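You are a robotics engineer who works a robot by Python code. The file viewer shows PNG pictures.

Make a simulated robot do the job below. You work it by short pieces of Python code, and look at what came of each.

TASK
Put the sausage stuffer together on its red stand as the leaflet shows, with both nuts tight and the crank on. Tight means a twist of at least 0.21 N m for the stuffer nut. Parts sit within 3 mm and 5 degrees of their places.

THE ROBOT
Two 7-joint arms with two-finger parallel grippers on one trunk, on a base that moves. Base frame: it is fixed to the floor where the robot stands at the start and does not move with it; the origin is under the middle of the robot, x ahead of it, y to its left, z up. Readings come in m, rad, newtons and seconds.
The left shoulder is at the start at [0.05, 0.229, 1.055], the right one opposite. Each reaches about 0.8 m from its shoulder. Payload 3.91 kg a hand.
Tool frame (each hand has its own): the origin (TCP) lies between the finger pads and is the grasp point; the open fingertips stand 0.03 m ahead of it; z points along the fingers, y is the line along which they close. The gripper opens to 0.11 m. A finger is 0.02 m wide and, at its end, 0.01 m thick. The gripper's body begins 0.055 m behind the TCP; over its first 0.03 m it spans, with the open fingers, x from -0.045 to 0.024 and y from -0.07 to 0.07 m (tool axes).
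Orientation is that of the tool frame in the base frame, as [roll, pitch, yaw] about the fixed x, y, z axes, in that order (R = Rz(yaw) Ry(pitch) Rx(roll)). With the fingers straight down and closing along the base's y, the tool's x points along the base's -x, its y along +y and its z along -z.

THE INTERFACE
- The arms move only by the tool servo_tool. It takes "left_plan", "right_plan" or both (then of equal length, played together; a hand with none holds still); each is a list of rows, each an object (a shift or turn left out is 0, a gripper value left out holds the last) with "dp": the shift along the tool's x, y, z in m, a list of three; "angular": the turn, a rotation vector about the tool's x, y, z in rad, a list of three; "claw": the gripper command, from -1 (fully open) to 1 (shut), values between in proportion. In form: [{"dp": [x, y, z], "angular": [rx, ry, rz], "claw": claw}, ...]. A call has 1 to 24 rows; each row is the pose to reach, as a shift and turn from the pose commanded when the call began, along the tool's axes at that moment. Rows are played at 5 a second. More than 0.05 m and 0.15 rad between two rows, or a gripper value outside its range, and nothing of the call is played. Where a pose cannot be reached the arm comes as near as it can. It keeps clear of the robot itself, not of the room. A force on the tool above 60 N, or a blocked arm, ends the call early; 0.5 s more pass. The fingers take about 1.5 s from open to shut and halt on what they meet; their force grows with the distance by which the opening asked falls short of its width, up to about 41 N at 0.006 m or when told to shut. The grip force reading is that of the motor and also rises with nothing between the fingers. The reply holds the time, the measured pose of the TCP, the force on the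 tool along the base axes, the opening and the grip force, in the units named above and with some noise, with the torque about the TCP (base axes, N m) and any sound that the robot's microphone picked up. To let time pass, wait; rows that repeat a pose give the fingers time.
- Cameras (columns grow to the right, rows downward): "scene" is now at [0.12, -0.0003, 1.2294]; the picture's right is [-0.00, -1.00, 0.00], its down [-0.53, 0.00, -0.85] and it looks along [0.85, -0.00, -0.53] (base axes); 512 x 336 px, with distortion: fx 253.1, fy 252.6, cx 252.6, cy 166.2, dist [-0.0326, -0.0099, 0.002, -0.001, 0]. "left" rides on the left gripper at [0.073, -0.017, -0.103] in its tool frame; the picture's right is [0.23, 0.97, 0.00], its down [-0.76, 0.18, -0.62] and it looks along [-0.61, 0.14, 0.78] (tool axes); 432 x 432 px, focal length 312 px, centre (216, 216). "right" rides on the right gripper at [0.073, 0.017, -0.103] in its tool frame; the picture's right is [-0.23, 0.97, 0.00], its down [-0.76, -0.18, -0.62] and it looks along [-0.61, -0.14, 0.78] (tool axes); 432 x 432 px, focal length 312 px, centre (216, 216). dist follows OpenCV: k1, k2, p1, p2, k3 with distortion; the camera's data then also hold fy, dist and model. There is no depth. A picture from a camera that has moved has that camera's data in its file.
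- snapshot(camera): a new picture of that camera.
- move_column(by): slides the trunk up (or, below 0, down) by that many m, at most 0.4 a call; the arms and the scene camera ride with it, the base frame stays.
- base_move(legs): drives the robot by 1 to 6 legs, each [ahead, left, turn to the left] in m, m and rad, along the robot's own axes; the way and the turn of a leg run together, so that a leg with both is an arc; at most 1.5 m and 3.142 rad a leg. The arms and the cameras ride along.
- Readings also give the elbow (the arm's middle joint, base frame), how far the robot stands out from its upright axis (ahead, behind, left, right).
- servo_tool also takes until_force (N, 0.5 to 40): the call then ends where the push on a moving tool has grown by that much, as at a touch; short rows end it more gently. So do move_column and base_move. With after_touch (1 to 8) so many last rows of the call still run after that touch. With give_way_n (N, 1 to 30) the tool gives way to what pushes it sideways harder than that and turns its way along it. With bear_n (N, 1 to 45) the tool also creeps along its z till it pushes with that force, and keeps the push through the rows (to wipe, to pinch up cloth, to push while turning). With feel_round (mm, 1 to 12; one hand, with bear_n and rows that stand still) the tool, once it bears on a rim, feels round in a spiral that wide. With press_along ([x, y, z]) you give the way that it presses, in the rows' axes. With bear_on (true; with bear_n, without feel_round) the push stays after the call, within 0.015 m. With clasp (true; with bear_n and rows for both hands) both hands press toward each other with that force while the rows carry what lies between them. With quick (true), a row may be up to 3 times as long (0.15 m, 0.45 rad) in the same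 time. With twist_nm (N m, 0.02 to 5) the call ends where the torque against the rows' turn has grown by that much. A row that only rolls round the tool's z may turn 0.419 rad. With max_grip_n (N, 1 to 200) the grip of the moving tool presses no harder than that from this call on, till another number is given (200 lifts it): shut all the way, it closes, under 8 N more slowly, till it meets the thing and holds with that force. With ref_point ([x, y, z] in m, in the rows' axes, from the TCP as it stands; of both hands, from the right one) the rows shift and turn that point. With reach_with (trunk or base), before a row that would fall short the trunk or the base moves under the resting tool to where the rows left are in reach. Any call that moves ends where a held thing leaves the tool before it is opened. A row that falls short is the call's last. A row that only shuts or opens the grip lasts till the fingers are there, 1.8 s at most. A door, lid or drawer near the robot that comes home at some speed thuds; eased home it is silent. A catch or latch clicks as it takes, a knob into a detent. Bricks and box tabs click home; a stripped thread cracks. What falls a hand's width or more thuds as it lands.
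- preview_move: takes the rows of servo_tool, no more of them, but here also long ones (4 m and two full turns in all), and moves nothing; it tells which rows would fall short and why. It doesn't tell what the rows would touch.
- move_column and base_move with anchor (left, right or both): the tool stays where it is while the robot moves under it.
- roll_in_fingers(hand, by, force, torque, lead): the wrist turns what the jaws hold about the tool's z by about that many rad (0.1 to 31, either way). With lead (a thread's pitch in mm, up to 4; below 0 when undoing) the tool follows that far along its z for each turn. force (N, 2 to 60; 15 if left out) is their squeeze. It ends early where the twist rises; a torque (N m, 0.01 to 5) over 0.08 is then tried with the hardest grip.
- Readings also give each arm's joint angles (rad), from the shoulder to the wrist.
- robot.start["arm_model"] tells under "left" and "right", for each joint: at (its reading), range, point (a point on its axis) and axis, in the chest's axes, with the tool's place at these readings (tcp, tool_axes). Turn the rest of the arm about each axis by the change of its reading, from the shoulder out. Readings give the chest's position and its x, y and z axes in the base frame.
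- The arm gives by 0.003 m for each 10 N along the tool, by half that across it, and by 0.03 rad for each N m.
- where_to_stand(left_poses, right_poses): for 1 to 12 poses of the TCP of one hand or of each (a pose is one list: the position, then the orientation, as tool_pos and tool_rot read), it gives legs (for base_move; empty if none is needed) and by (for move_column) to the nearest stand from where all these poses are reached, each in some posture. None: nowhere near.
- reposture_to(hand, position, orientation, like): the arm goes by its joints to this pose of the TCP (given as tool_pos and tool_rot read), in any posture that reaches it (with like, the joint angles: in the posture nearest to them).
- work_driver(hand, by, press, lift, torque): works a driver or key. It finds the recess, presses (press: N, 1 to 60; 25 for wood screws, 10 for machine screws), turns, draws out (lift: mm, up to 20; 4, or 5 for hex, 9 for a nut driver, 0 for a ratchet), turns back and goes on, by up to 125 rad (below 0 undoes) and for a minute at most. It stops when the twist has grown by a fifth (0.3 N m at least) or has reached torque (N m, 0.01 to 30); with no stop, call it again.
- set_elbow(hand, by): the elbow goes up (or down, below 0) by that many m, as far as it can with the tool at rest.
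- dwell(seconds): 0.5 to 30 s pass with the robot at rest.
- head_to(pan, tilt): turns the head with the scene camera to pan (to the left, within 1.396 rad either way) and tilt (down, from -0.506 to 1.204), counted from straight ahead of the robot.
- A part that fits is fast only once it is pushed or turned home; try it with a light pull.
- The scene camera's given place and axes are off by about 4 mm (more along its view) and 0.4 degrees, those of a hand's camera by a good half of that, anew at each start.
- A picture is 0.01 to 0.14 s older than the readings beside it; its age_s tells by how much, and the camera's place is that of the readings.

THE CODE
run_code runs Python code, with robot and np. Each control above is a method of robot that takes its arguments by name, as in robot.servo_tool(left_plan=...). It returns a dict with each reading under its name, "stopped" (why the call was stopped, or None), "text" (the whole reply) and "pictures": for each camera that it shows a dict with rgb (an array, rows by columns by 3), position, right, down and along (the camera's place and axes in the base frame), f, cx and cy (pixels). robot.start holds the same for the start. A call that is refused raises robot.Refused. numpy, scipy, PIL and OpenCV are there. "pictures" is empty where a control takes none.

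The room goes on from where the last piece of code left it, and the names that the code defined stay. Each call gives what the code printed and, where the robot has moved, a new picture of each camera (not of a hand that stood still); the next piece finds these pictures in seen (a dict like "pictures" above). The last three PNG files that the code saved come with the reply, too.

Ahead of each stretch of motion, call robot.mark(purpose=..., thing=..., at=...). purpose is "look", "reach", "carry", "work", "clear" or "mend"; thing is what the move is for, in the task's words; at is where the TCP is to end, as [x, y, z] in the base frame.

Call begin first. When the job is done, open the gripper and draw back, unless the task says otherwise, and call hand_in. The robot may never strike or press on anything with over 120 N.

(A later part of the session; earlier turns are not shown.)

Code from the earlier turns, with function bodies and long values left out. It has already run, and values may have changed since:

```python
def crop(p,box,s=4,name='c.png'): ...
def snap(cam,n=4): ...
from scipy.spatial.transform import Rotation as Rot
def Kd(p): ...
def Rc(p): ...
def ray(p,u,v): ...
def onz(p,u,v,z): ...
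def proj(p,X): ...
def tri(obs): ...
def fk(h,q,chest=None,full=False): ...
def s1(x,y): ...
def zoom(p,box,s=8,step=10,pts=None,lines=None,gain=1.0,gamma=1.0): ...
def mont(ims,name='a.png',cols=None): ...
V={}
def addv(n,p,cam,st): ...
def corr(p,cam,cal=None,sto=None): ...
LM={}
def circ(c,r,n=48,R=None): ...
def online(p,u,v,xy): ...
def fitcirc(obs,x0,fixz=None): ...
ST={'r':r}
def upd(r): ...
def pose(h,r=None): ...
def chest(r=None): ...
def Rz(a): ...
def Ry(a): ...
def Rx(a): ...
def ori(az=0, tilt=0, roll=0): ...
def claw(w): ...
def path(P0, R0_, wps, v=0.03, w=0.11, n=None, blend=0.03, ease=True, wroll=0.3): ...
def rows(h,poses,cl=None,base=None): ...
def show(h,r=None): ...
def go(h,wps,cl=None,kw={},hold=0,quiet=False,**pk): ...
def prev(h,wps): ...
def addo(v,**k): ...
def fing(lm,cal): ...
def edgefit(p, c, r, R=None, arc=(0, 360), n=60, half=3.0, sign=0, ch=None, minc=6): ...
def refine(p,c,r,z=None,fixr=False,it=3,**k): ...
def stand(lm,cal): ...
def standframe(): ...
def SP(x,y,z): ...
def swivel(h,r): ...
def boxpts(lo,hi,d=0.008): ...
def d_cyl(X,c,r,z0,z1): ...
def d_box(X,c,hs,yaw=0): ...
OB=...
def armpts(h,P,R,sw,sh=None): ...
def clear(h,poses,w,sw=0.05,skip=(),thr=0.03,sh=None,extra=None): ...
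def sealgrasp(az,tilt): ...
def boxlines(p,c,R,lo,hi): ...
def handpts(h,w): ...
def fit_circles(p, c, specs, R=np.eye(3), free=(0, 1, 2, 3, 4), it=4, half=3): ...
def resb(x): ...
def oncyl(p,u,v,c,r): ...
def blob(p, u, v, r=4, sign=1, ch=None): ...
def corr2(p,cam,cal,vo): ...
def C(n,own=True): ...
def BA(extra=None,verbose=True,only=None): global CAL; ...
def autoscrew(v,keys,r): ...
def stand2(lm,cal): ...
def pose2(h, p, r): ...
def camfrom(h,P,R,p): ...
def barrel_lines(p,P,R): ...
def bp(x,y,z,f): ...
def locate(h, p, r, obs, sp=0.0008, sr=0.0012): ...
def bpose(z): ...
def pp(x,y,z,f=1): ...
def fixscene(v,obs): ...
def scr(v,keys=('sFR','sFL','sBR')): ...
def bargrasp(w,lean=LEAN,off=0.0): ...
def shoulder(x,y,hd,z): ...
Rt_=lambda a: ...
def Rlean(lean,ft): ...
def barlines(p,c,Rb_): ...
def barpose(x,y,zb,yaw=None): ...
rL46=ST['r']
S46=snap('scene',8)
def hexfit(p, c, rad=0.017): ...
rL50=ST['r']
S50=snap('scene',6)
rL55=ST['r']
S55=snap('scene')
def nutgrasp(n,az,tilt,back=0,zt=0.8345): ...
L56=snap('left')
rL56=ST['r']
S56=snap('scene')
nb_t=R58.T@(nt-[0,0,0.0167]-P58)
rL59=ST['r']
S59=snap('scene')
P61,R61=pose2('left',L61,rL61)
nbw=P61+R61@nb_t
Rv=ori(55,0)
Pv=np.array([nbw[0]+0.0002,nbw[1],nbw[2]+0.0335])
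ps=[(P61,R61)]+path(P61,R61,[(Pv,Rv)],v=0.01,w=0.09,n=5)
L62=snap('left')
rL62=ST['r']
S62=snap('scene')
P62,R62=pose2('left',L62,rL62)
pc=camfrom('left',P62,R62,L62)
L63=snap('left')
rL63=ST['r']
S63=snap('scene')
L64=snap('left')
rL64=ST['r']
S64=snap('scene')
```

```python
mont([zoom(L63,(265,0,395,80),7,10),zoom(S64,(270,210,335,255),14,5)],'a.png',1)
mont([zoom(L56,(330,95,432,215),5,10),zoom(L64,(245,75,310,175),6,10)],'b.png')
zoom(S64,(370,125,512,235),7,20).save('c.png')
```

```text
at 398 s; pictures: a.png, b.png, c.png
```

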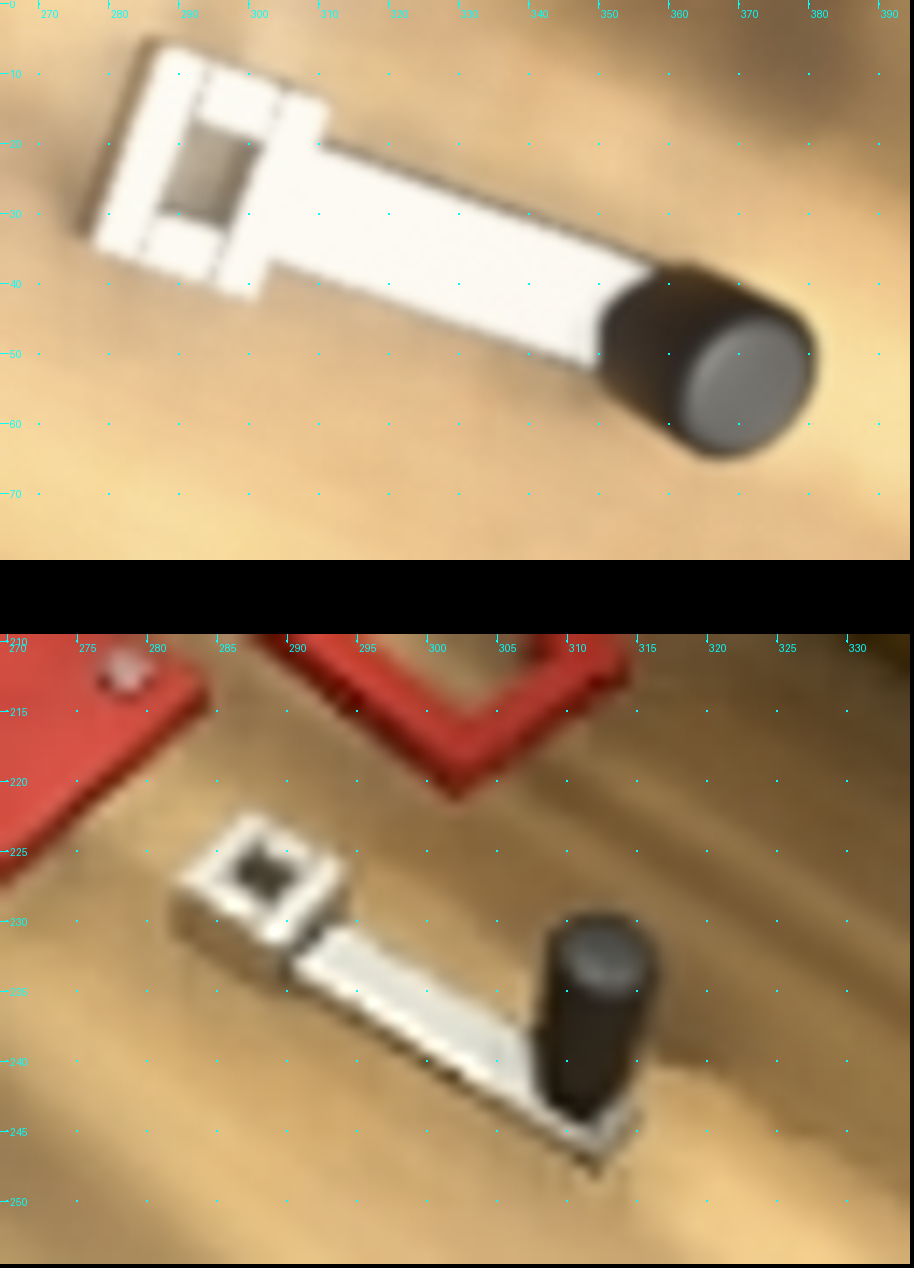

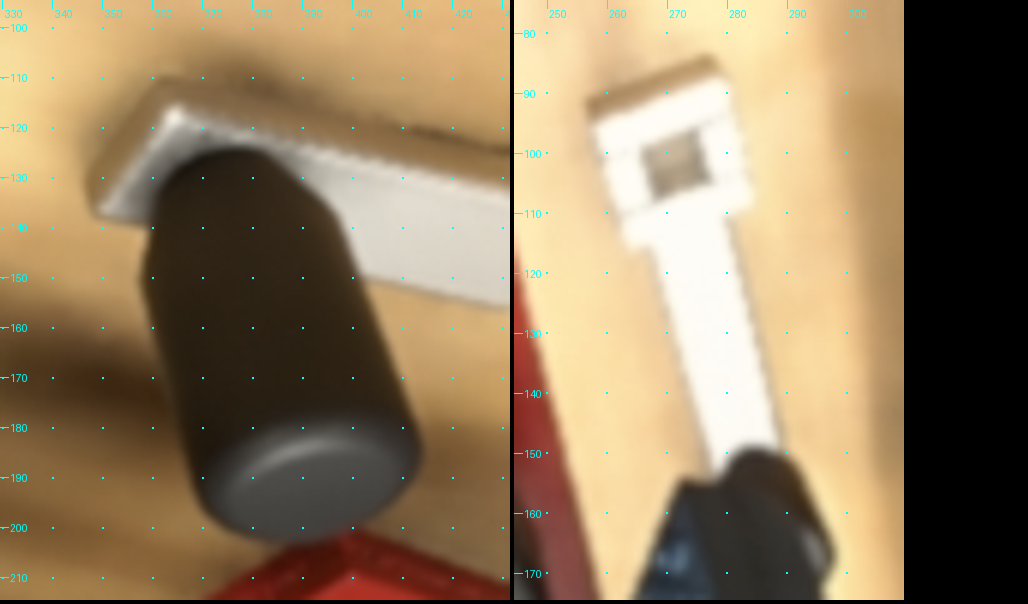

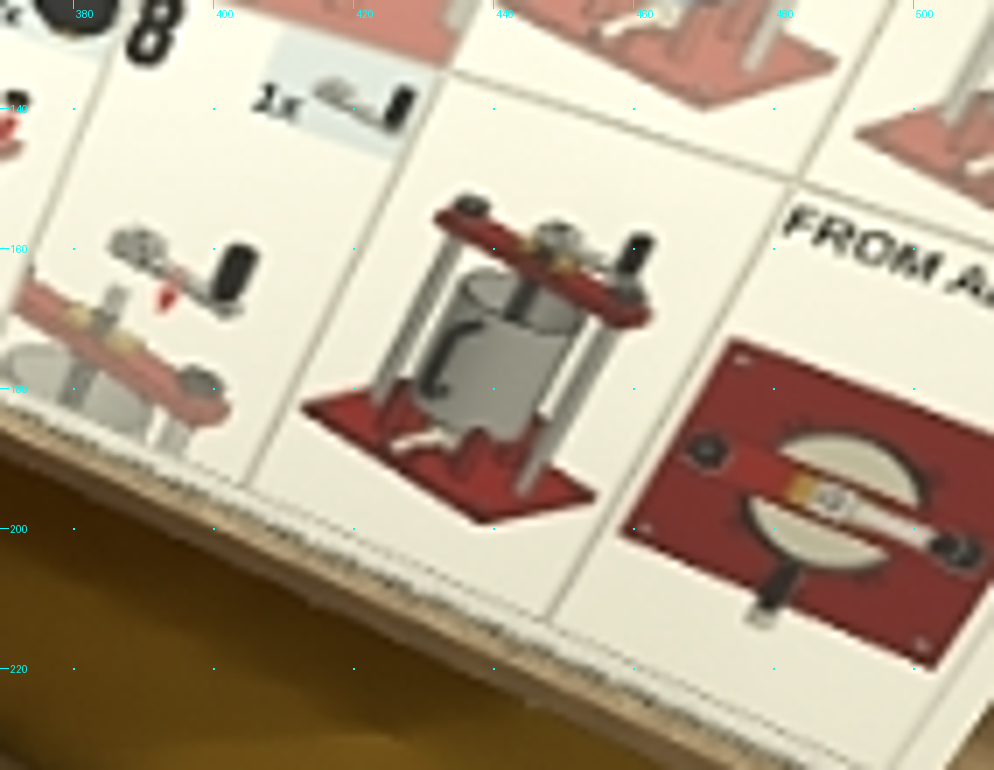

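```python
P63,R63=locate('left',L63,rL63,[('studR',blob(L63,215.3,172.2,9))],sp=0.0015); c63=camfrom('left',P63,R63,L63)
P64,R64=locate('left',L64,rL64,[('studR',blob(L64,214.8,175,9)),('sBR',blob(L64,287,40,5,ch=[0,.5,.5]))],sp=0.0015); c64=camfrom('left',P64,R64,L64)
P56b,R56b=locate('left',L56,rL56,[('nut2',(215,135.5))],sp=0.0015); c56=camfrom('left',P56b,R56b,L56)
P62b,R62b=locate('left',L62,rL62,[('sBR',blob(L62,149,69,5)),('sFR',blob(L62,283,13,5)),(LM['studR']+[0,0,0.006],(217,178.5))],sp=0.0015); c62=camfrom('left',P62b,R62b,L62)
addv('S64',S64,'scene',3); cS=C('S64')
print('hub +y,-x',tri([(c63,277.5,34.5),(c64,257.8,95.5),(cS,282,227)]))
print('hub +y,+x',tri([(c63,288,5.5),(c64,279.8,87.3),(cS,287.3,222.2)]))
print('hub -y,+x',tri([(c63,311.7,14),(c64,284.5,108.5),(cS,294.3,226.3)]))
print('hub -y,-x',tri([(c63,301,42.5),(c64,262.8,116.2),(cS,289,231.8)]))
print('knob',tri([(c63,371,54.5),(c56,393.5,192),(cS,312.7,232.7)]))
print('end -x',tri([(c56,364,116.5),(cS,312,246.7)]))
print('end +x',tri([(c56,348.8,137),(cS,315.2,243.5)]))
print([k for k,(p_,cam,st) in V.items() if cam!='scene'])
mont([zoom(V[n][0],tuple(int(x) for x in np.r_[proj(C(n),[[0.75,0.1,0.82]])[0]-[35,25],proj(C(n),[[0.75,0.1,0.82]])[0]+[35,25]]),7,10) for n in ['S0','S2','S37','S36']],'a.png',2)
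```

```text
locate [-0.0033 -0.0004  0.002  -0.      0.      0.    ] [-0.   0.2]
locate [-0.0032 -0.0017 -0.0002  0.      0.0011 -0.    ] [ 0.2  0.1 -0.7  0.1]
locate [ 0.0006 -0.0007  0.0005 -0.     -0.     -0.    ] [-0.1  0. ]
locate [-0.0003  0.0021 -0.0003  0.0002 -0.0003  0.    ] [ 0.1  0.  -0.3  0.1  0.1  0. ]
hub +y,-x (array([0.7368, 0.1514, 0.8181]), [array([-0.5,  0.6]), array([ 0.1, -0.3]), array([ 0.3, -0. ])])
hub +y,+x (array([0.7642, 0.1515, 0.8166]), [array([-0.5,  0.7]), array([ 0.2, -0.4]), array([ 0.2, -0. ])])
hub -y,+x (array([0.7644, 0.1251, 0.8179]), [array([-1.1,  1.1]), array([ 0.2, -0.4]), array([ 0.4, -0.1])])
hub -y,-x (array([0.7367, 0.1243, 0.818 ]), [array([-1.7,  1.1]), array([ 0.3, -0.2]), array([ 0.6, -0. ])])
knob (array([0.7518, 0.0597, 0.8527]), [array([-1.4,  0.8]), array([-1.2, -0.3]), array([ 0.3, -0.2])])
end -x (array([0.7479, 0.0521, 0.8002]), [array([-0. ,  0.2]), array([-0.,  0.])])
end +x (array([0.7614, 0.0501, 0.8039]), [array([ 0.1, -0.4]), array([ 0. , -0.1])])
['L0', 'R0', 'L2', 'R2', 'L3', 'L4', 'L5', 'R5', 'L6', 'L7', 'L8', 'L9', 'L10', 'L11', 'L12', 'L13', 'L14', 'L15', 'L16', 'L17', 'L18', 'L19', 'L20', 'R20', 'R21', 'L22', 'L23', 'L24', 'L25', 'L26', 'L28', 'L29', 'L30', 'L31', 'L32', 'L33', 'L34', 'L35', 'L36', 'L37', 'L38', 'L39', 'L40', 'L42', 'L43', 'L44', 'L45', 'L46', 'L47', 'L48', 'L49', 'L50']
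at 398 s; pictures: a.png
```

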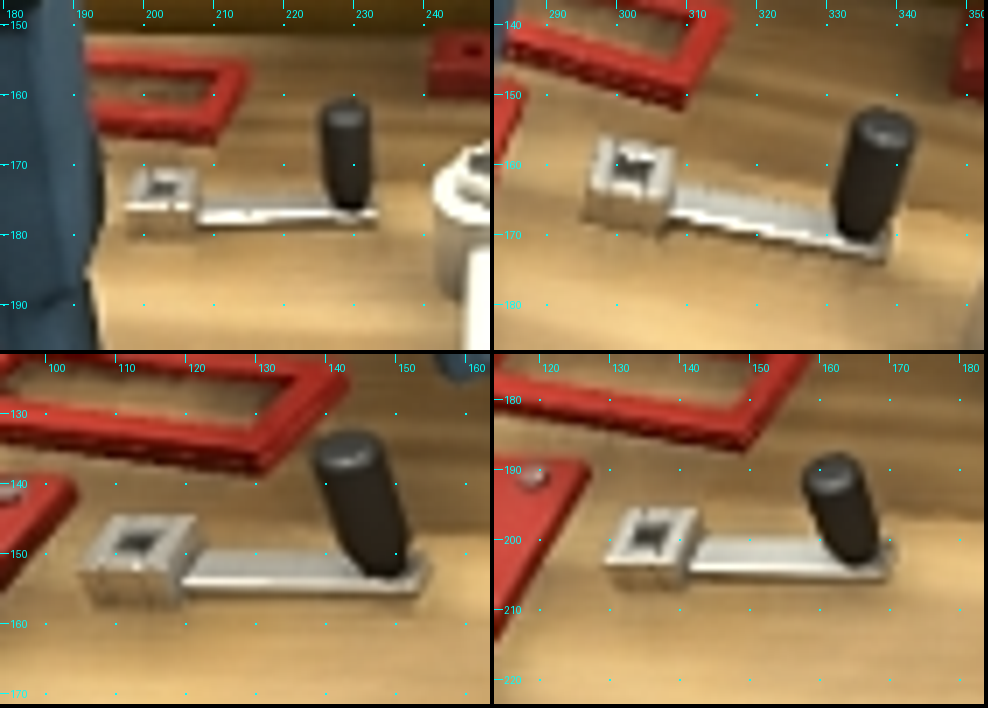

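```python
ims=[zoom(V['S37'][0],(100,128,160,163),16,5),zoom(V['S2'][0],(290,145,350,180),16,5)]
mont(ims,'a.png',1)
out=[]
for n,(p_,cam,st) in V.items():
    if cam=='scene': continue
    c_=C(n); X=np.array([[0.75,0.138,0.818],[0.752,0.06,0.81]]); dd=(X-c_['position'])@c_['along']; uv=proj(c_,X)
    if (dd>0).all() and (uv>5).all() and (uv<427).all() and (uv[:,1]<230).all(): out.append(n); print(n,np.round(uv).tolist(),np.round(dd,2),np.round(c_['position'],2))
```

```text
L2 [[130.0, 229.0], [80.0, 218.0]] [0.49 0.49] [0.4  0.19 1.19]
R2 [[417.0, 194.0], [358.0, 201.0]] [0.44 0.46] [ 0.44 -0.09  1.18]
L3 [[374.0, 177.0], [282.0, 155.0]] [0.26 0.25] [ 0.6  -0.02  1.01]
L5 [[293.0, 198.0], [207.0, 178.0]] [0.28 0.27] [0.56 0.04 1.01]
R5 [[416.0, 193.0], [357.0, 201.0]] [0.44 0.46] [ 0.44 -0.09  1.18]
R20 [[382.0, 154.0], [334.0, 162.0]] [0.53 0.55] [ 0.44 -0.09  1.3 ]
L28 [[202.0, 180.0], [171.0, 210.0]] [0.44 0.48] [0.6  0.33 1.19]
L35 [[183.0, 198.0], [142.0, 209.0]] [0.51 0.53] [0.49 0.29 1.23]
L36 [[390.0, 18.0], [323.0, 61.0]] [0.35 0.39] [0.6  0.   1.23]
L43 [[165.0, 108.0], [171.0, 62.0]] [0.47 0.48] [0.72 0.33 1.28]
L44 [[168.0, 99.0], [174.0, 50.0]] [0.44 0.45] [0.72 0.33 1.25]
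L45 [[167.0, 90.0], [174.0, 38.0]] [0.41 0.42] [0.72 0.33 1.22]
L46 [[167.0, 86.0], [173.0, 33.0]] [0.4  0.41] [0.72 0.33 1.21]
at 398 s; pictures: a.png
```

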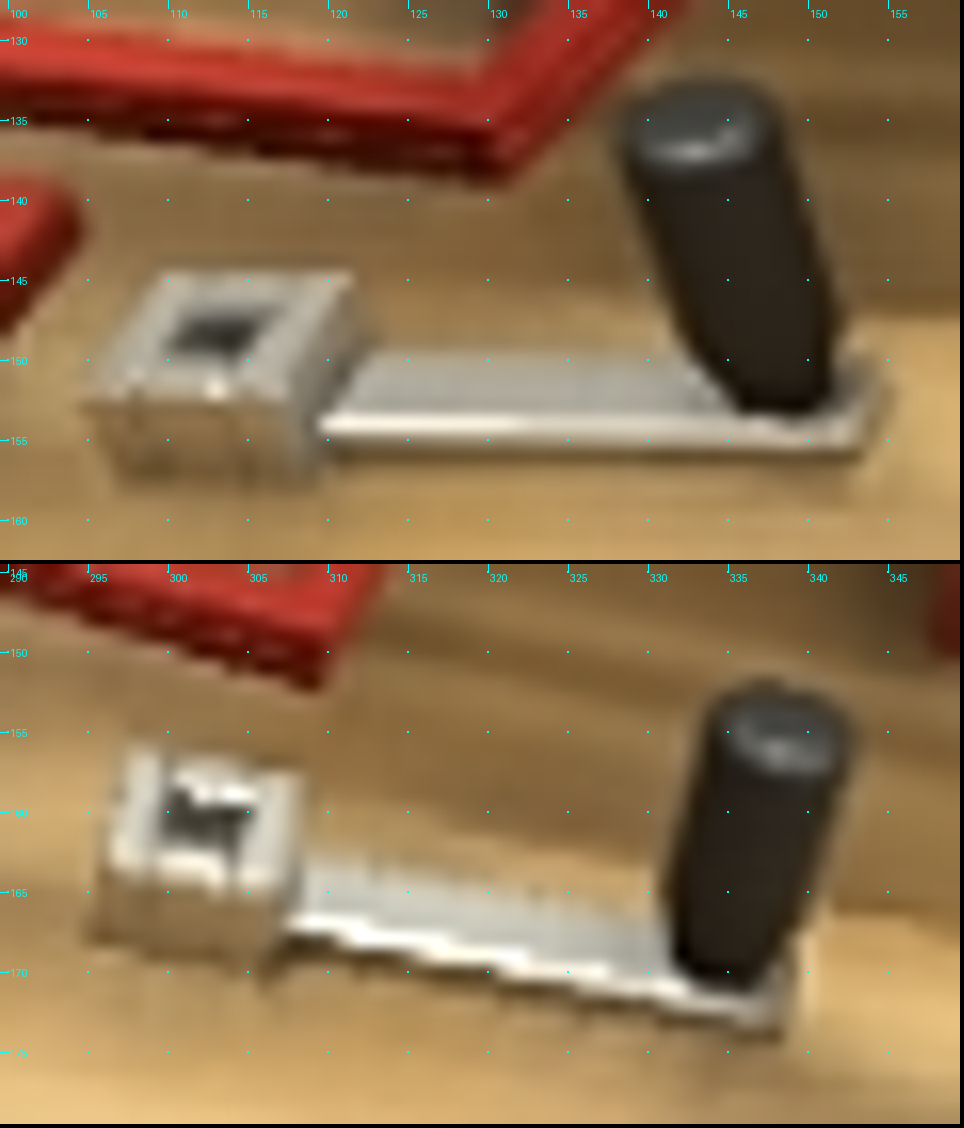

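```python
def cranklines(p,c,Rk):
    # c: middle of the hub's underside
    a=0.0132;h=0.018;b=0.007;t=0.006;Lk=0.078;L=0.087;s=0.0057
    sq=lambda a,z:[[a,a,z],[a,-a,z],[-a,-a,z],[-a,a,z],[a,a,z]]
    ls=[sq(a,h),sq(a,0),sq(s,h),[[b,-a,t],[b,-L,t],[-b,-L,t],[-b,-a,t]],[[-b,-a,0],[-b,-L,0],[b,-L,0]],[[0.0095*np.cos(x),-Lk+0.0095*np.sin(x),0.0515] for x in np.linspace(0,6.29,20)]]
    return [proj(p,np.array(l)@Rk.T+c) for l in ls]
ck=np.array([0.7503,0.1378,0.7998]); Rk=Rz(np.radians(1.5))
def zc(p,c_,s=6,w=150,h=80):
    u,v=proj(c_,[[0.751,0.1,0.82]])[0].astype(int); return zoom(p,(u-w//2,v-h//2,u+w//2,v+h//2),s,10,lines=cranklines(c_,ck,Rk))
mont([zc(V['L5'][0],C('L5')),zc(V['L3'][0],C('L3'))],'a.png',1)
mont([zc(L63,c63),zc(V['S37'][0],C('S37'),12,75,40)],'b.png',1)
```

```text
at 398 s; pictures: a.png, b.png
```

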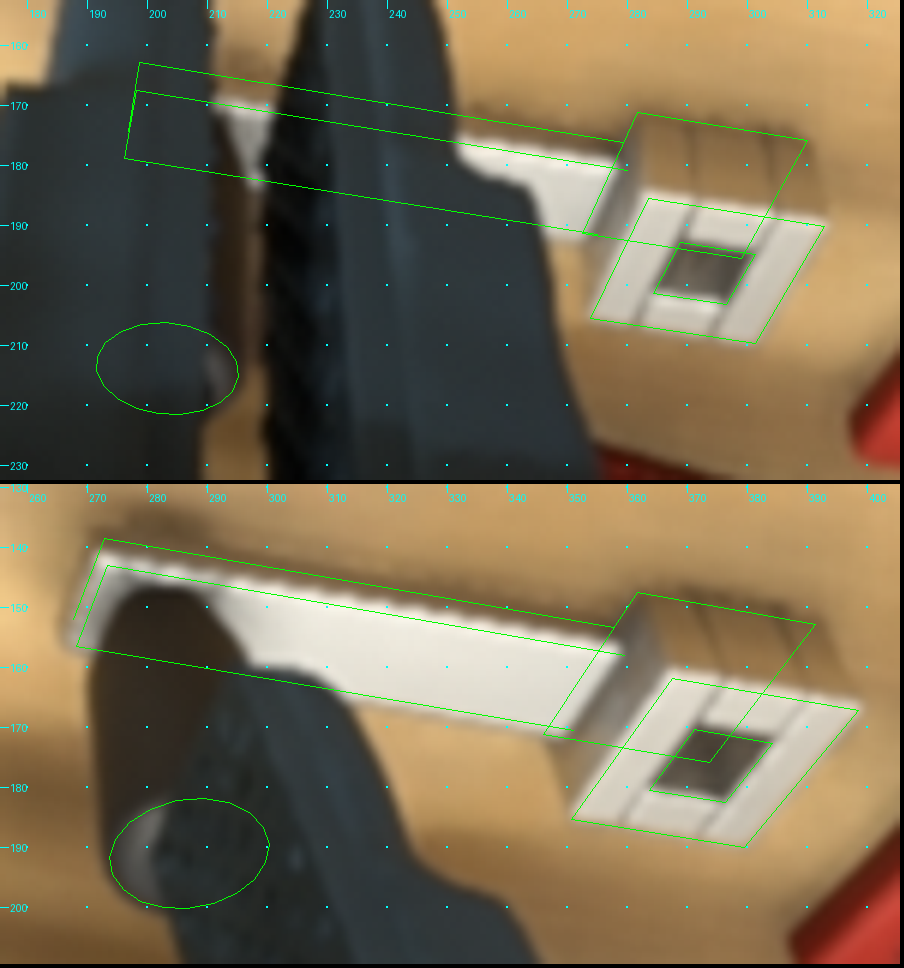

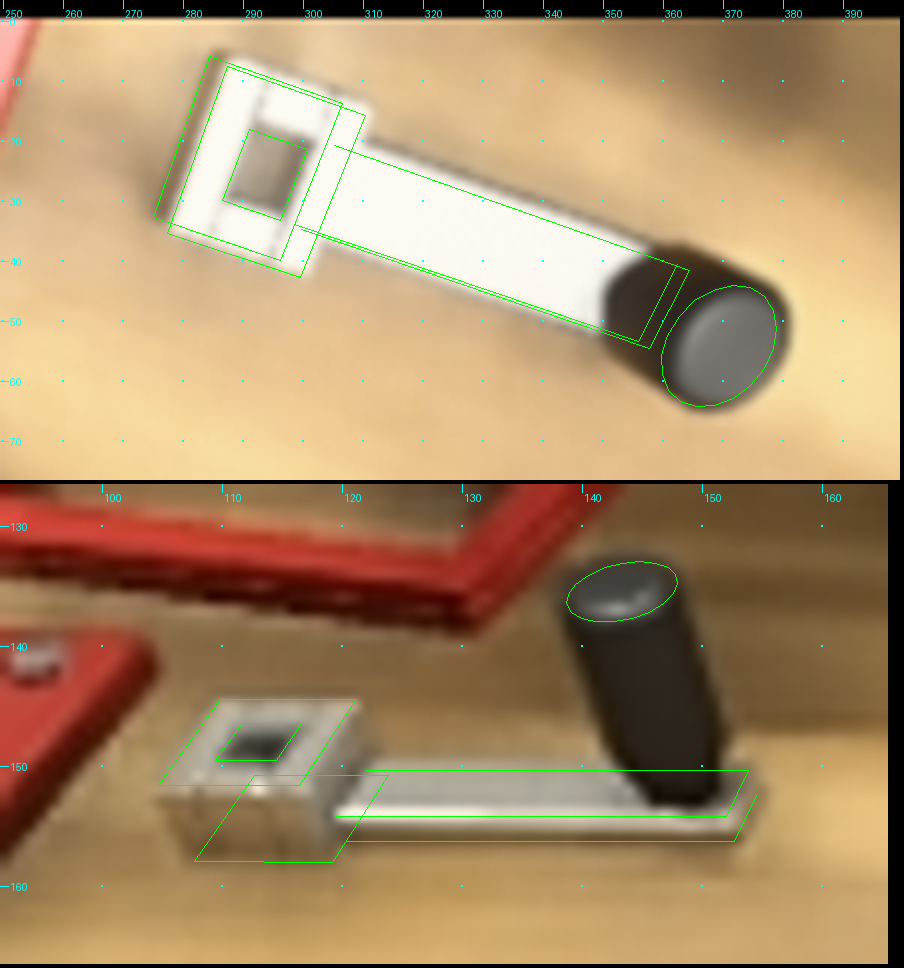

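```python
ck=np.array([0.7503,0.1378,0.7998]); kyaw=1.5
Rgc=ori(90+kyaw,30); Pgc=ck+Rz(np.radians(kyaw))@np.array([0,-0.012,0.0342])
lean=lambda a:Ry(-np.radians(a))
OB['nut2']=lambda X:d_cyl(X,[0.7011,0.2102],0.0175,1.0645,1.0817)
OB['crank']=lambda X:d_cyl(X,[0.7522,0.0598],0.0105,0.80,0.853)
OB['hub']=lambda X:d_box(X,[0.7503,0.1378,0.809],[0.0135,0.0135,0.009],0.026)
P0,R0_=pose('left'); az0=np.degrees(Rot.from_matrix(R0_).as_euler('xyz')[2])-180; print(az0)
Ppc=Pgc+[-0.010,-0.018,0.040]; Rpc=lean(11)@Rgc
wA=[(P0+[0,0,0.04],ori(az0+3,0)),(np.array([0.675,0.15,1.16]),ori(-60,0)),(np.array([0.645,0.09,1.13]),ori(10,0))]
wB=[(np.array([0.655,0.06,1.0]),lean(10)@ori(65,15)),(np.array([0.70,0.09,0.905]),lean(12)@ori(90+kyaw,30)),(Ppc,Rpc)]
wC=[(Pgc+[-0.002,-0.006,0.013],lean(2.5)@Rgc),(Pgc,Rgc)]
prev('left',wA+wB+wC)
ps=path(P0,R0_,wA+wB,v=0.035,w=0.135); print(len(ps))
psC=path(Ppc,Rpc,wC,v=0.008,w=0.05,blend=0.006); print(len(psC))
for sw in(-0.7,-0.3,0.1): clear('left',ps,0.05,sw=sw,thr=0.04); clear('left',psC,0.05,sw=sw,thr=0.04)
sh_,E_,W_,d_=armpts('left',P0,R0_,-0.35); print(E_,ST['r']['left_elbow'])
```

```text
-122.24585425081301
left hand would fall short: row 4, 5, 6, 7, 8 (row 4: joint 3, 7 at its end (1 is at the shoulder); short by 0.019 m and 0.785 rad; another posture of the arm reaches the last pose; with reach_with the robot looks for a place from which the rows are in reach)
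37
8
max reach 0.459 {('fingers', 'nut2'): (0.007, 0), ('fingers', 'bar'): (0.012, 0), ('fingers', 'colR'): (0.015, 0), ('fingers', 'hub'): (0.027, 36), ('wrist', 'shelf'): (0.033, 36), ('fingers', 'crank'): (0.036, 35), ('fingers', 'table'): (0.036, 36)}
max reach 0.512 {('fingers', 'table'): (0.002, 7), ('wrist', 'shelf'): (0.007, 5), ('fingers', 'hub'): (0.011, 5), ('body', 'crank'): (0.018, 7), ('fore', 'shelf'): (0.025, 5), ('fingers', 'crank'): (0.034, 7), ('flange', 'shelf'): (0.035, 3)}
max reach 0.459 {('fingers', 'nut2'): (0.007, 0), ('fingers', 'bar'): (0.012, 0), ('fingers', 'colR'): (0.015, 0), ('fingers', 'hub'): (0.027, 36), ('wrist', 'shelf'): (0.033, 36), ('fingers', 'crank'): (0.036, 35), ('fingers', 'table'): (0.036, 36)}
max reach 0.512 {('fingers', 'table'): (0.002, 7), ('wrist', 'shelf'): (0.007, 5), ('fingers', 'hub'): (0.011, 5), ('body', 'crank'): (0.018, 7), ('fore', 'shelf'): (0.025, 5), ('fingers', 'crank'): (0.034, 7), ('flange', 'shelf'): (0.035, 3)}
max reach 0.459 {('fingers', 'nut2'): (0.007, 0), ('fingers', 'bar'): (0.012, 0), ('fingers', 'colR'): (0.015, 0), ('fingers', 'hub'): (0.027, 36), ('wrist', 'shelf'): (0.033, 36), ('fingers', 'crank'): (0.036, 35), ('fingers', 'table'): (0.036, 36)}
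max reach 0.512 {('fingers', 'table'): (0.002, 7), ('wrist', 'shelf'): (0.007, 5), ('fingers', 'hub'): (0.011, 5), ('body', 'crank'): (0.018, 7), ('fore', 'shelf'): (0.025, 5), ('fingers', 'crank'): (0.034, 7), ('flange', 'shelf'): (0.035, 3)}
[0.4326 0.3066 1.1944] [0.4311, 0.3059, 1.195]
at 398 s; pictures: scene
```

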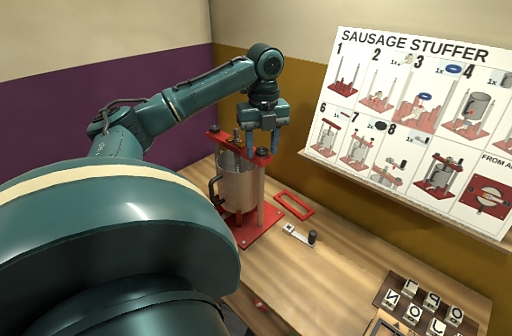

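```python
def wristinfo(r):
    P,Rt,pts=fk('left',r['left_joint angles'],chest(r),True); E,W=pts[3],pts[5]; f=(W-E)/np.linalg.norm(W-E); z=Rt[:,2]; a=np.cross(f,z); a/=np.linalg.norm(a); return W,f,z,a
def cyl(W,a,rad,l0,l1):
    u=np.cross(a,[0,0,1.]); u/=np.linalg.norm(u); v=np.cross(a,u)
    return [np.array([W+a*l+rad*(np.cos(t)*u+np.sin(t)*v) for t in np.linspace(0,6.29,30)]) for l in (l0,l1)]
ims=[]
for S_,r_ in [(S55,rL55),(S56,rL56),(S59,rL59),(S64,rL64),(S50,rL50),(S46,rL46)]:
    addv('tmp',S_,'scene',3); c_=C('tmp'); W,f,z,a=wristinfo(r_); u,v=proj(c_,[W])[0].astype(int)
    ims.append(zoom(S_,(u-40,v-35,u+40,v+45),5,0,lines=[proj(c_,l) for l in cyl(W,a,0.038,-0.035,0.035)],pts=proj(c_,[W]),gamma=0.7))
mont(ims,'a.png',3)
```

```text
at 398 s; pictures: a.png
```

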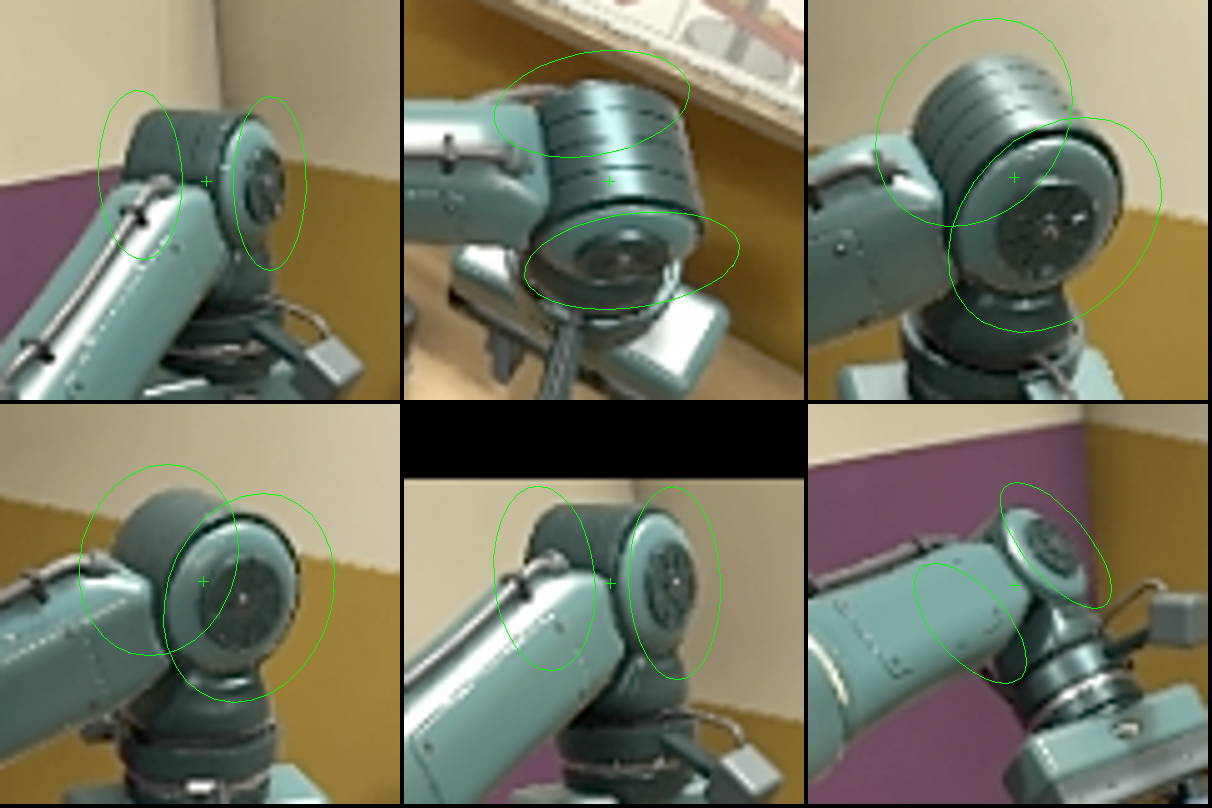

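```python
TK=33
Rgc=ori(90+kyaw,TK); Pgc=ck+Rz(np.radians(kyaw))@np.array([0,-0.013,0.0340])
Ppc=Pgc+[-0.010,-0.018,0.038]; Rpc=lean(11)@Rgc
wA=[(P0+[0,0,0.035],ori(az0+1,0)),(np.array([0.675,0.15,1.15]),ori(-60,0)),(np.array([0.65,0.085,1.10]),ori(25,0))]
wB=[(np.array([0.66,0.065,0.99]),lean(9)@ori(68,17)),(np.array([0.705,0.09,0.90]),lean(12)@ori(90+kyaw,TK)),(Ppc,Rpc)]
wC=[(Pgc+[-0.004,-0.006,0.012],lean(5)@Rgc),(Pgc,Rgc)]
psA=path(P0,R0_,wA,v=0.025,w=0.25,blend=0.02); psB=path(*wA[-1],wB,v=0.03,w=0.12); psC=path(Ppc,Rpc,wC,v=0.008,w=0.05,blend=0.006)
print(len(psA),len(psB),len(psC))
print([(round(p_[0][2]-P0[2],3),round(np.degrees(Rot.from_matrix(R0_.T@p_[1]).magnitude()),1)) for p_ in psA[:5]])
for q_ in (psA,psB,psC): clear('left',q_,0.05,sw=-0.4,thr=0.04)
prev('left',wA)
```

```text
15 16 8
[(np.float64(0.006), np.float64(0.2)), (np.float64(0.021), np.float64(1.3)), (np.float64(0.035), np.float64(7.5)), (np.float64(0.04), np.float64(19.3)), (np.float64(0.043), np.float64(32.1))]
max reach 0.444 {('fingers', 'nut2'): (0.007, 0), ('fingers', 'bar'): (0.01, 0), ('fingers', 'colR'): (0.015, 0)}
max reach 0.463 {('fingers', 'hub'): (0.025, 15), ('wrist', 'shelf'): (0.032, 15), ('fingers', 'crank'): (0.034, 14), ('fingers', 'table'): (0.034, 15)}
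max reach 0.515 {('fingers', 'table'): (0.002, 7), ('fingers', 'hub'): (0.01, 4), ('wrist', 'shelf'): (0.012, 6), ('body', 'crank'): (0.015, 7), ('fore', 'shelf'): (0.03, 6), ('fingers', 'crank'): (0.031, 5)}
every row is in reach
at 398 s; pictures: scene
```

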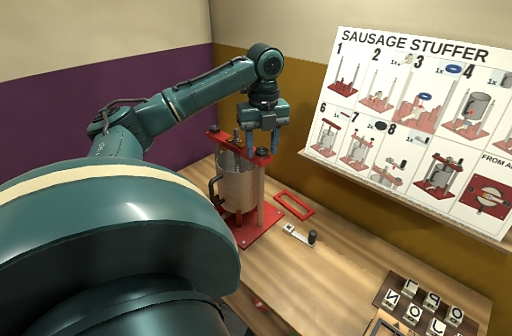

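```python
robot.mark(purpose='reach',thing='crank',at=[float(x) for x in Pgc])
Rv0=ori(az0,0)
psA=path(P0,Rv0,wA,v=0.025,w=0.25,blend=0.02)
try:
    r=upd(robot.servo_tool(left_plan=rows('left',psA,claw(0.05),base=(P0,Rv0)),max_grip_n=200))
except robot.Refused as e:
    print('refused',e)
    psA=path(P0,Rv0,wA,v=0.025,w=0.14,blend=0.02,n=24)
    r=upd(robot.servo_tool(left_plan=rows('left',psA,claw(0.05),base=(P0,Rv0)),max_grip_n=200))
show('left')
P1,R1=pose('left')
if r['stopped'] is None and np.linalg.norm(P1-wA[-1][0])<0.01 and Rot.from_matrix(R1.T@wA[-1][1]).magnitude()<0.05:
    r=go('left',wB,claw(0.05),v=0.03,w=0.12)
L65=snap('left'); rL65=ST['r']; S65=snap('scene')
P65,R65=pose2('left',L65,rL65); pc=camfrom('left',P65,R65,L65)
u,v=proj(pc,[ck+[0,0,0.018]])[0].astype(int); print(u,v)
zoom(L65,(u-60,v-70,u+60,v+50),8,10,lines=cranklines(pc,ck,Rk)).save('a.png')
```

```text
refused row 4 steps farther than a row can; nothing moved
left t 403.3 pos [0.6505, 0.084, 1.0973] rot [3.132, 0.014, -2.714] F [-0.3, 0.1, 0.4] T [-0.02, 0.03, -0.04] w 0.0494 gf 0.0 
   q [0.876, 1.316, -0.623, 2.037, 1.527, -1.89, 1.325] elbow [0.458, 0.2937, 1.1947] chest [0.1937, -0.1808, 1.2407] stopped None
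    ["left joints allow a turn about the tool's z of: [4.189, -1.571]"]
left t 407.0 pos [0.7385, 0.107, 0.8715] rot [-2.914, 0.559, -1.417] F [0.0, 0.3, 0.0] T [0.02, 0.01, 0.01] w 0.0494 gf 0.1 
   q [0.66, 0.859, -0.944, 1.557, 0.517, -1.758, 2.457] elbow [0.5015, 0.2096, 1.0779] chest [0.1937, -0.1808, 1.2407] stopped None
    ["left joints allow a turn about the tool's z of: [5.76, -1.745]"]
212 128
at 407 s; pictures: scene, left, a.png
```

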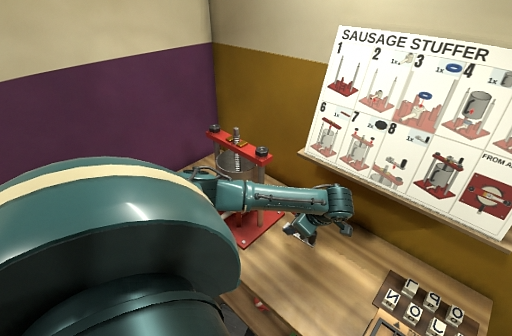

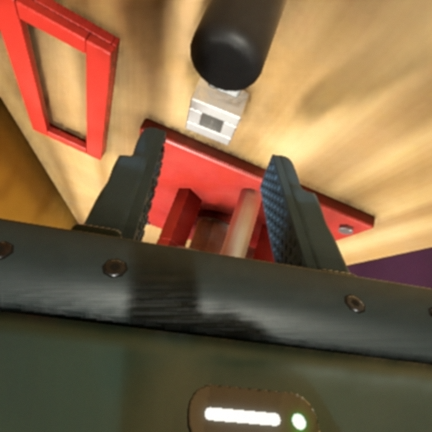

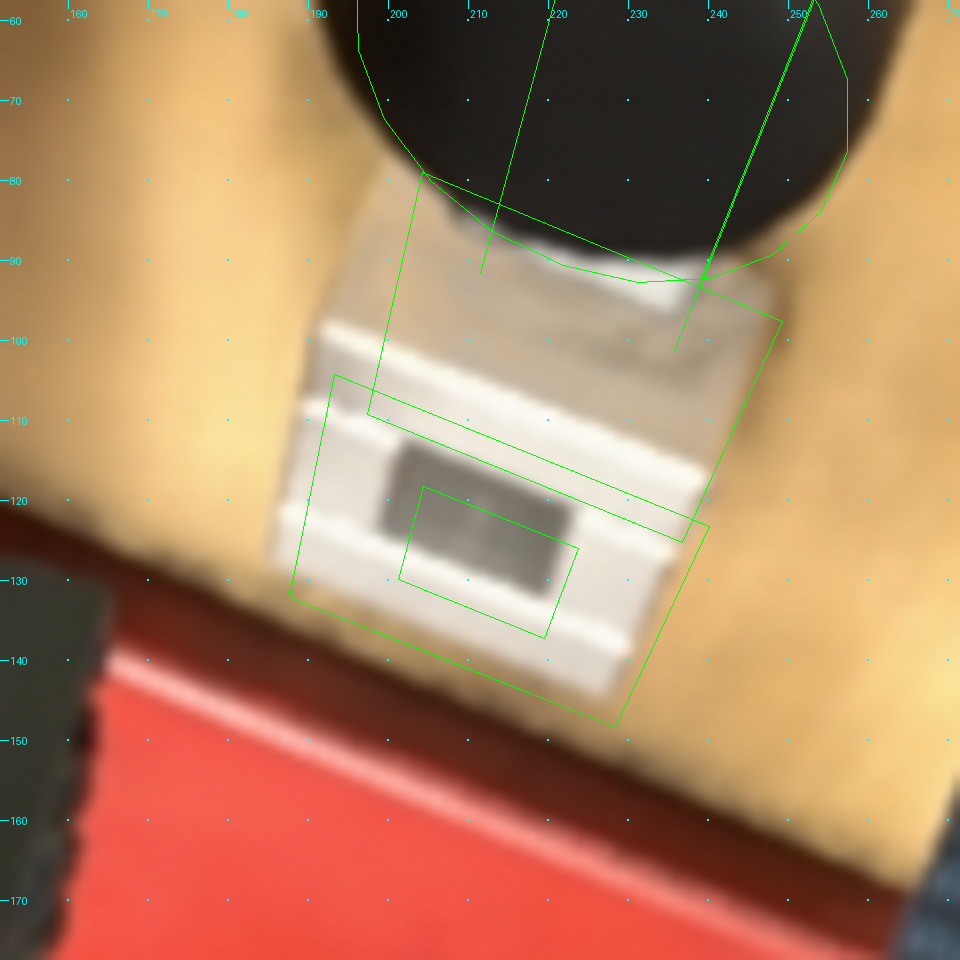

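```python
zoom(L65,(120,0,400,250),3.5,20,pts=proj(pc,[LM['sFR'],LM['sBR'],ck+Rk@[0,-0.078,0.0515]]),gamma=0.7).save('a.png')
K=lambda x,y,z:ck+Rk@np.array([x,y,z])
obs=[(K(0.0132,-0.0132,0.018),(191.5,97.5)),(K(-0.0132,-0.0132,0.018),(240.3,116.3)),(K(-0.0132,0.0132,0.018),(227.3,144.5)),(K(0.0132,0.0132,0.018),(185,128)),(K(0,0,0.018),(210.7,122.4)),('sFR',blob(L65,345,229,7))]
print(obs[-1])
Pl,Rl=locate('left',L65,rL65,obs,sp=0.002,sr=0.002); print(Pl,P65)
pl=camfrom('left',Pl,Rl,L65)
zoom(L65,(152,10,292,160),6.5,10,lines=cranklines(pl,ck,Rk),gamma=0.7).save('b.png')
```

```text
('sFR', (346.1, 231.0))
locate [-0.0018  0.0043  0.     -0.0011  0.0001  0.0012] [-0.2  0.2 -0.9  1.1  0.2 -0.6  0.7 -0.8  0.1  0.2  0.4 -0.1]
[0.7365 0.1109 0.8718] [0.7382 0.1066 0.8717]
at 407 s; pictures: a.png, b.png
```

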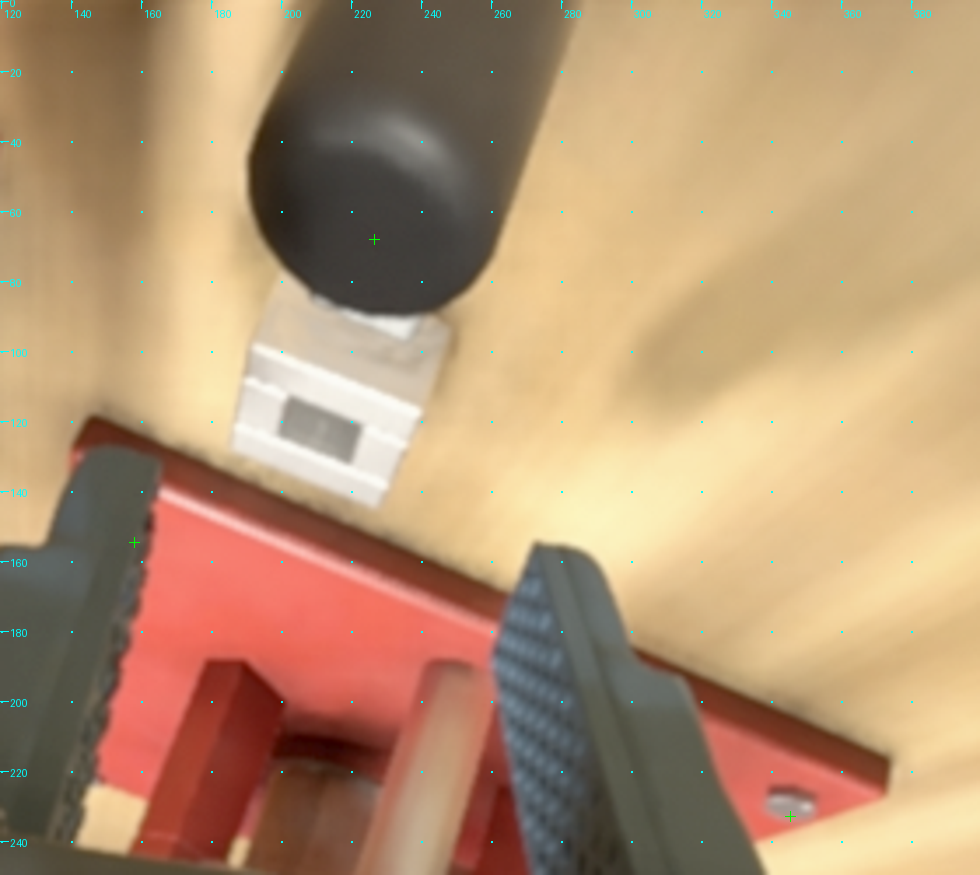

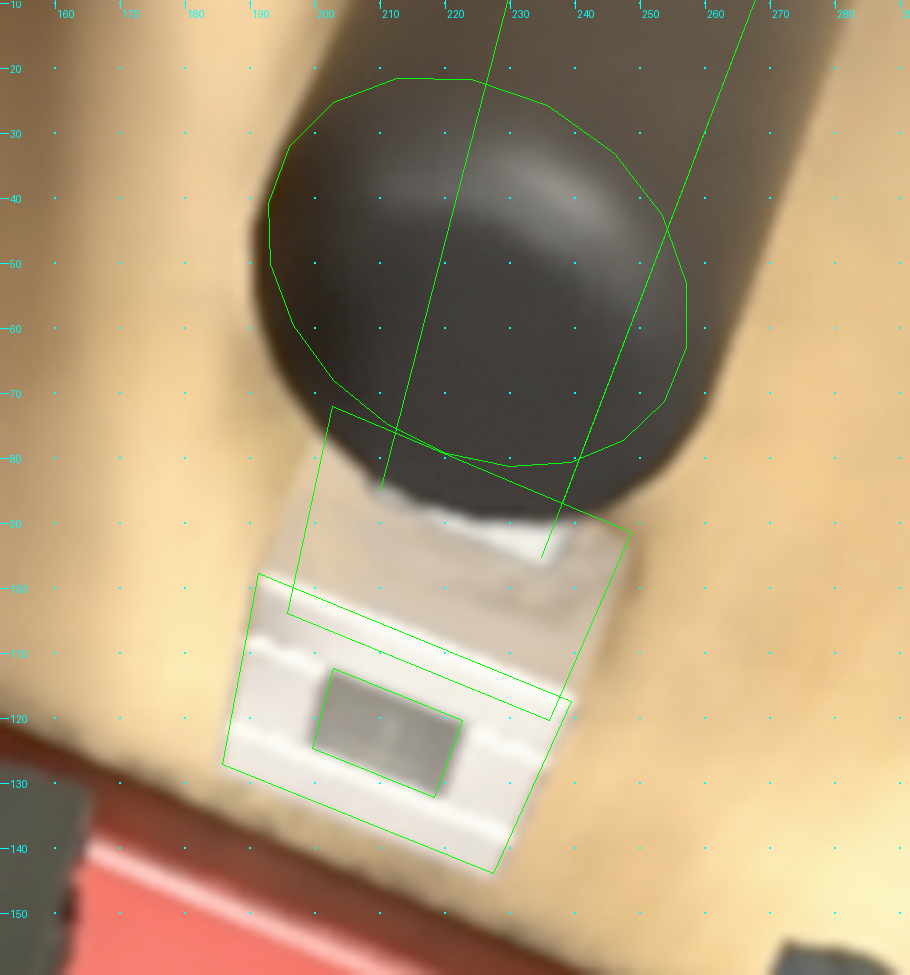

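```python
Pb=Pl.copy(); Pb[1]-=0.0005
Pgc2=Pgc+[0,0,0.0005]
wC=[(Pgc2+[-0.004,-0.006,0.012],lean(5)@Rgc),(Pgc2,Rgc)]
psC=path(Pb,Rl,wC,v=0.008,w=0.05,blend=0.006)
r=upd(robot.servo_tool(left_plan=rows('left',psC,claw(0.046),base=(Pb,Rl)),until_force=8)); show('left')
L66=snap('left'); rL66=ST['r']; S66=snap('scene')
P66,R66=pose2('left',L66,rL66); print(P66,Rot.from_matrix(R66@Rgc.T).as_rotvec())
pc=camfrom('left',P66+(Pl-P65),R66,L66)
zoom(L66,(140,90,300,240),6,10,lines=cranklines(pc,ck,Rk),gamma=0.8).save('a.png'); zoom(S66,(260,160,380,270),8,10).save('b.png')
```

```text
left t 409.3 pos [0.7539, 0.1213, 0.835] rot [-3.14, 0.577, -1.542] F [-0.2, -0.9, 0.6] T [0.01, -0.02, -0.02] w 0.0461 gf 0.1 
   q [0.726, 0.756, -0.986, 1.25, 0.586, -1.709, 2.262] elbow [0.5166, 0.179, 1.0737] chest [0.1933, -0.1805, 1.2429] stopped None
    ["left joints allow a turn about the tool's z of: [5.411, -1.571]"]
[0.7538 0.1207 0.8352] [ 0.0021 -0.0007  0.0016]
at 409 s; pictures: scene, left, a.png, b.png
```

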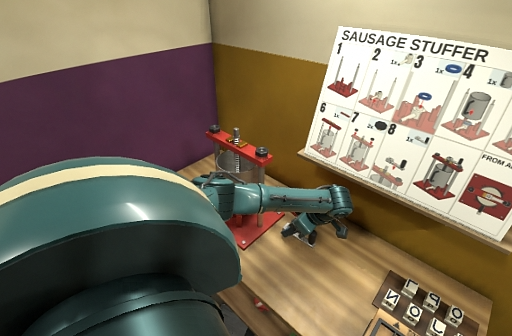

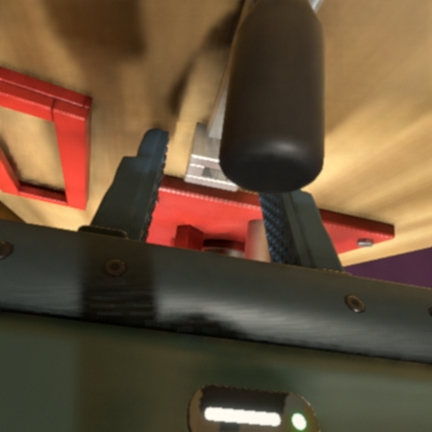

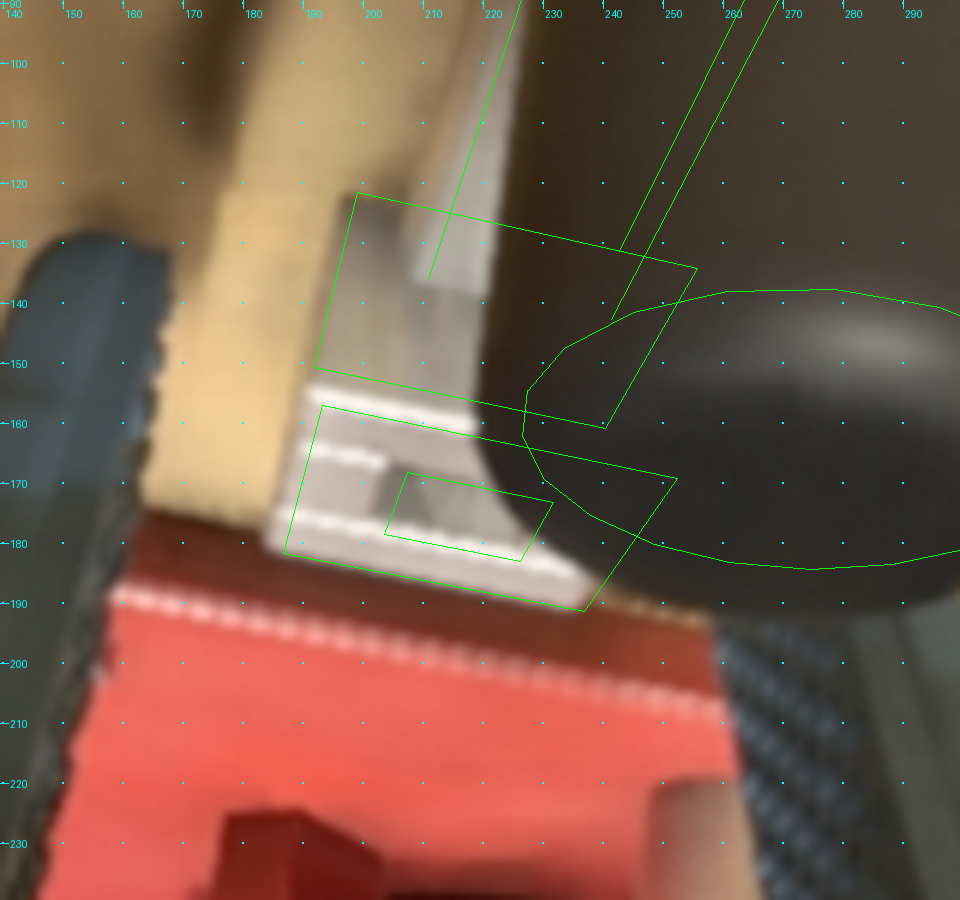

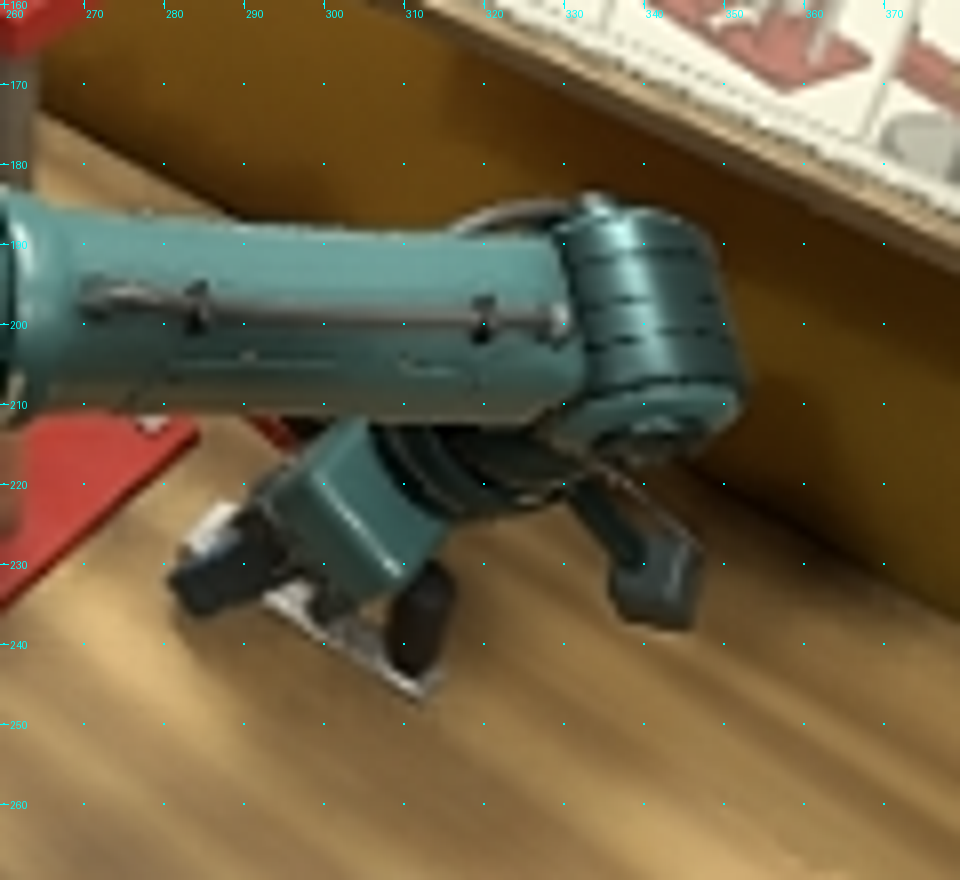

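```python
r=upd(robot.servo_tool(left_plan=[{'claw':1}],max_grip_n=200)); show('left')
L67=snap('left'); rL67=ST['r']
P67,R67=pose2('left',L67,rL67); print(P67)
pc=camfrom('left',P67+(Pl-P65),R67,L67)
zoom(L67,(140,90,300,240),6,10,lines=cranklines(pc,ck,Rk),gamma=0.8).save('a.png'); zoom(L67,(130,0,400,260),3.5,20,lines=cranklines(pc,ck,Rk),pts=proj(pc,[LM['sFR']]),gamma=0.7).save('b.png')
```

```text
left t 410.0 pos [0.7541, 0.1215, 0.8351] rot [3.137, 0.573, -1.546] F [0.3, 0.3, 0.0] T [0.06, -0.02, 0.01] w 0.0276 gf 40.2 
   q [0.728, 0.754, -0.983, 1.244, 0.592, -1.709, 2.253] elbow [0.5166, 0.179, 1.0737] chest [0.1933, -0.1805, 1.2429] stopped None
    ["left joints allow a turn about the tool's z of: [5.411, -1.571]"]
[0.7537 0.1214 0.8347]
at 410 s; pictures: scene, left, a.png, b.png
```

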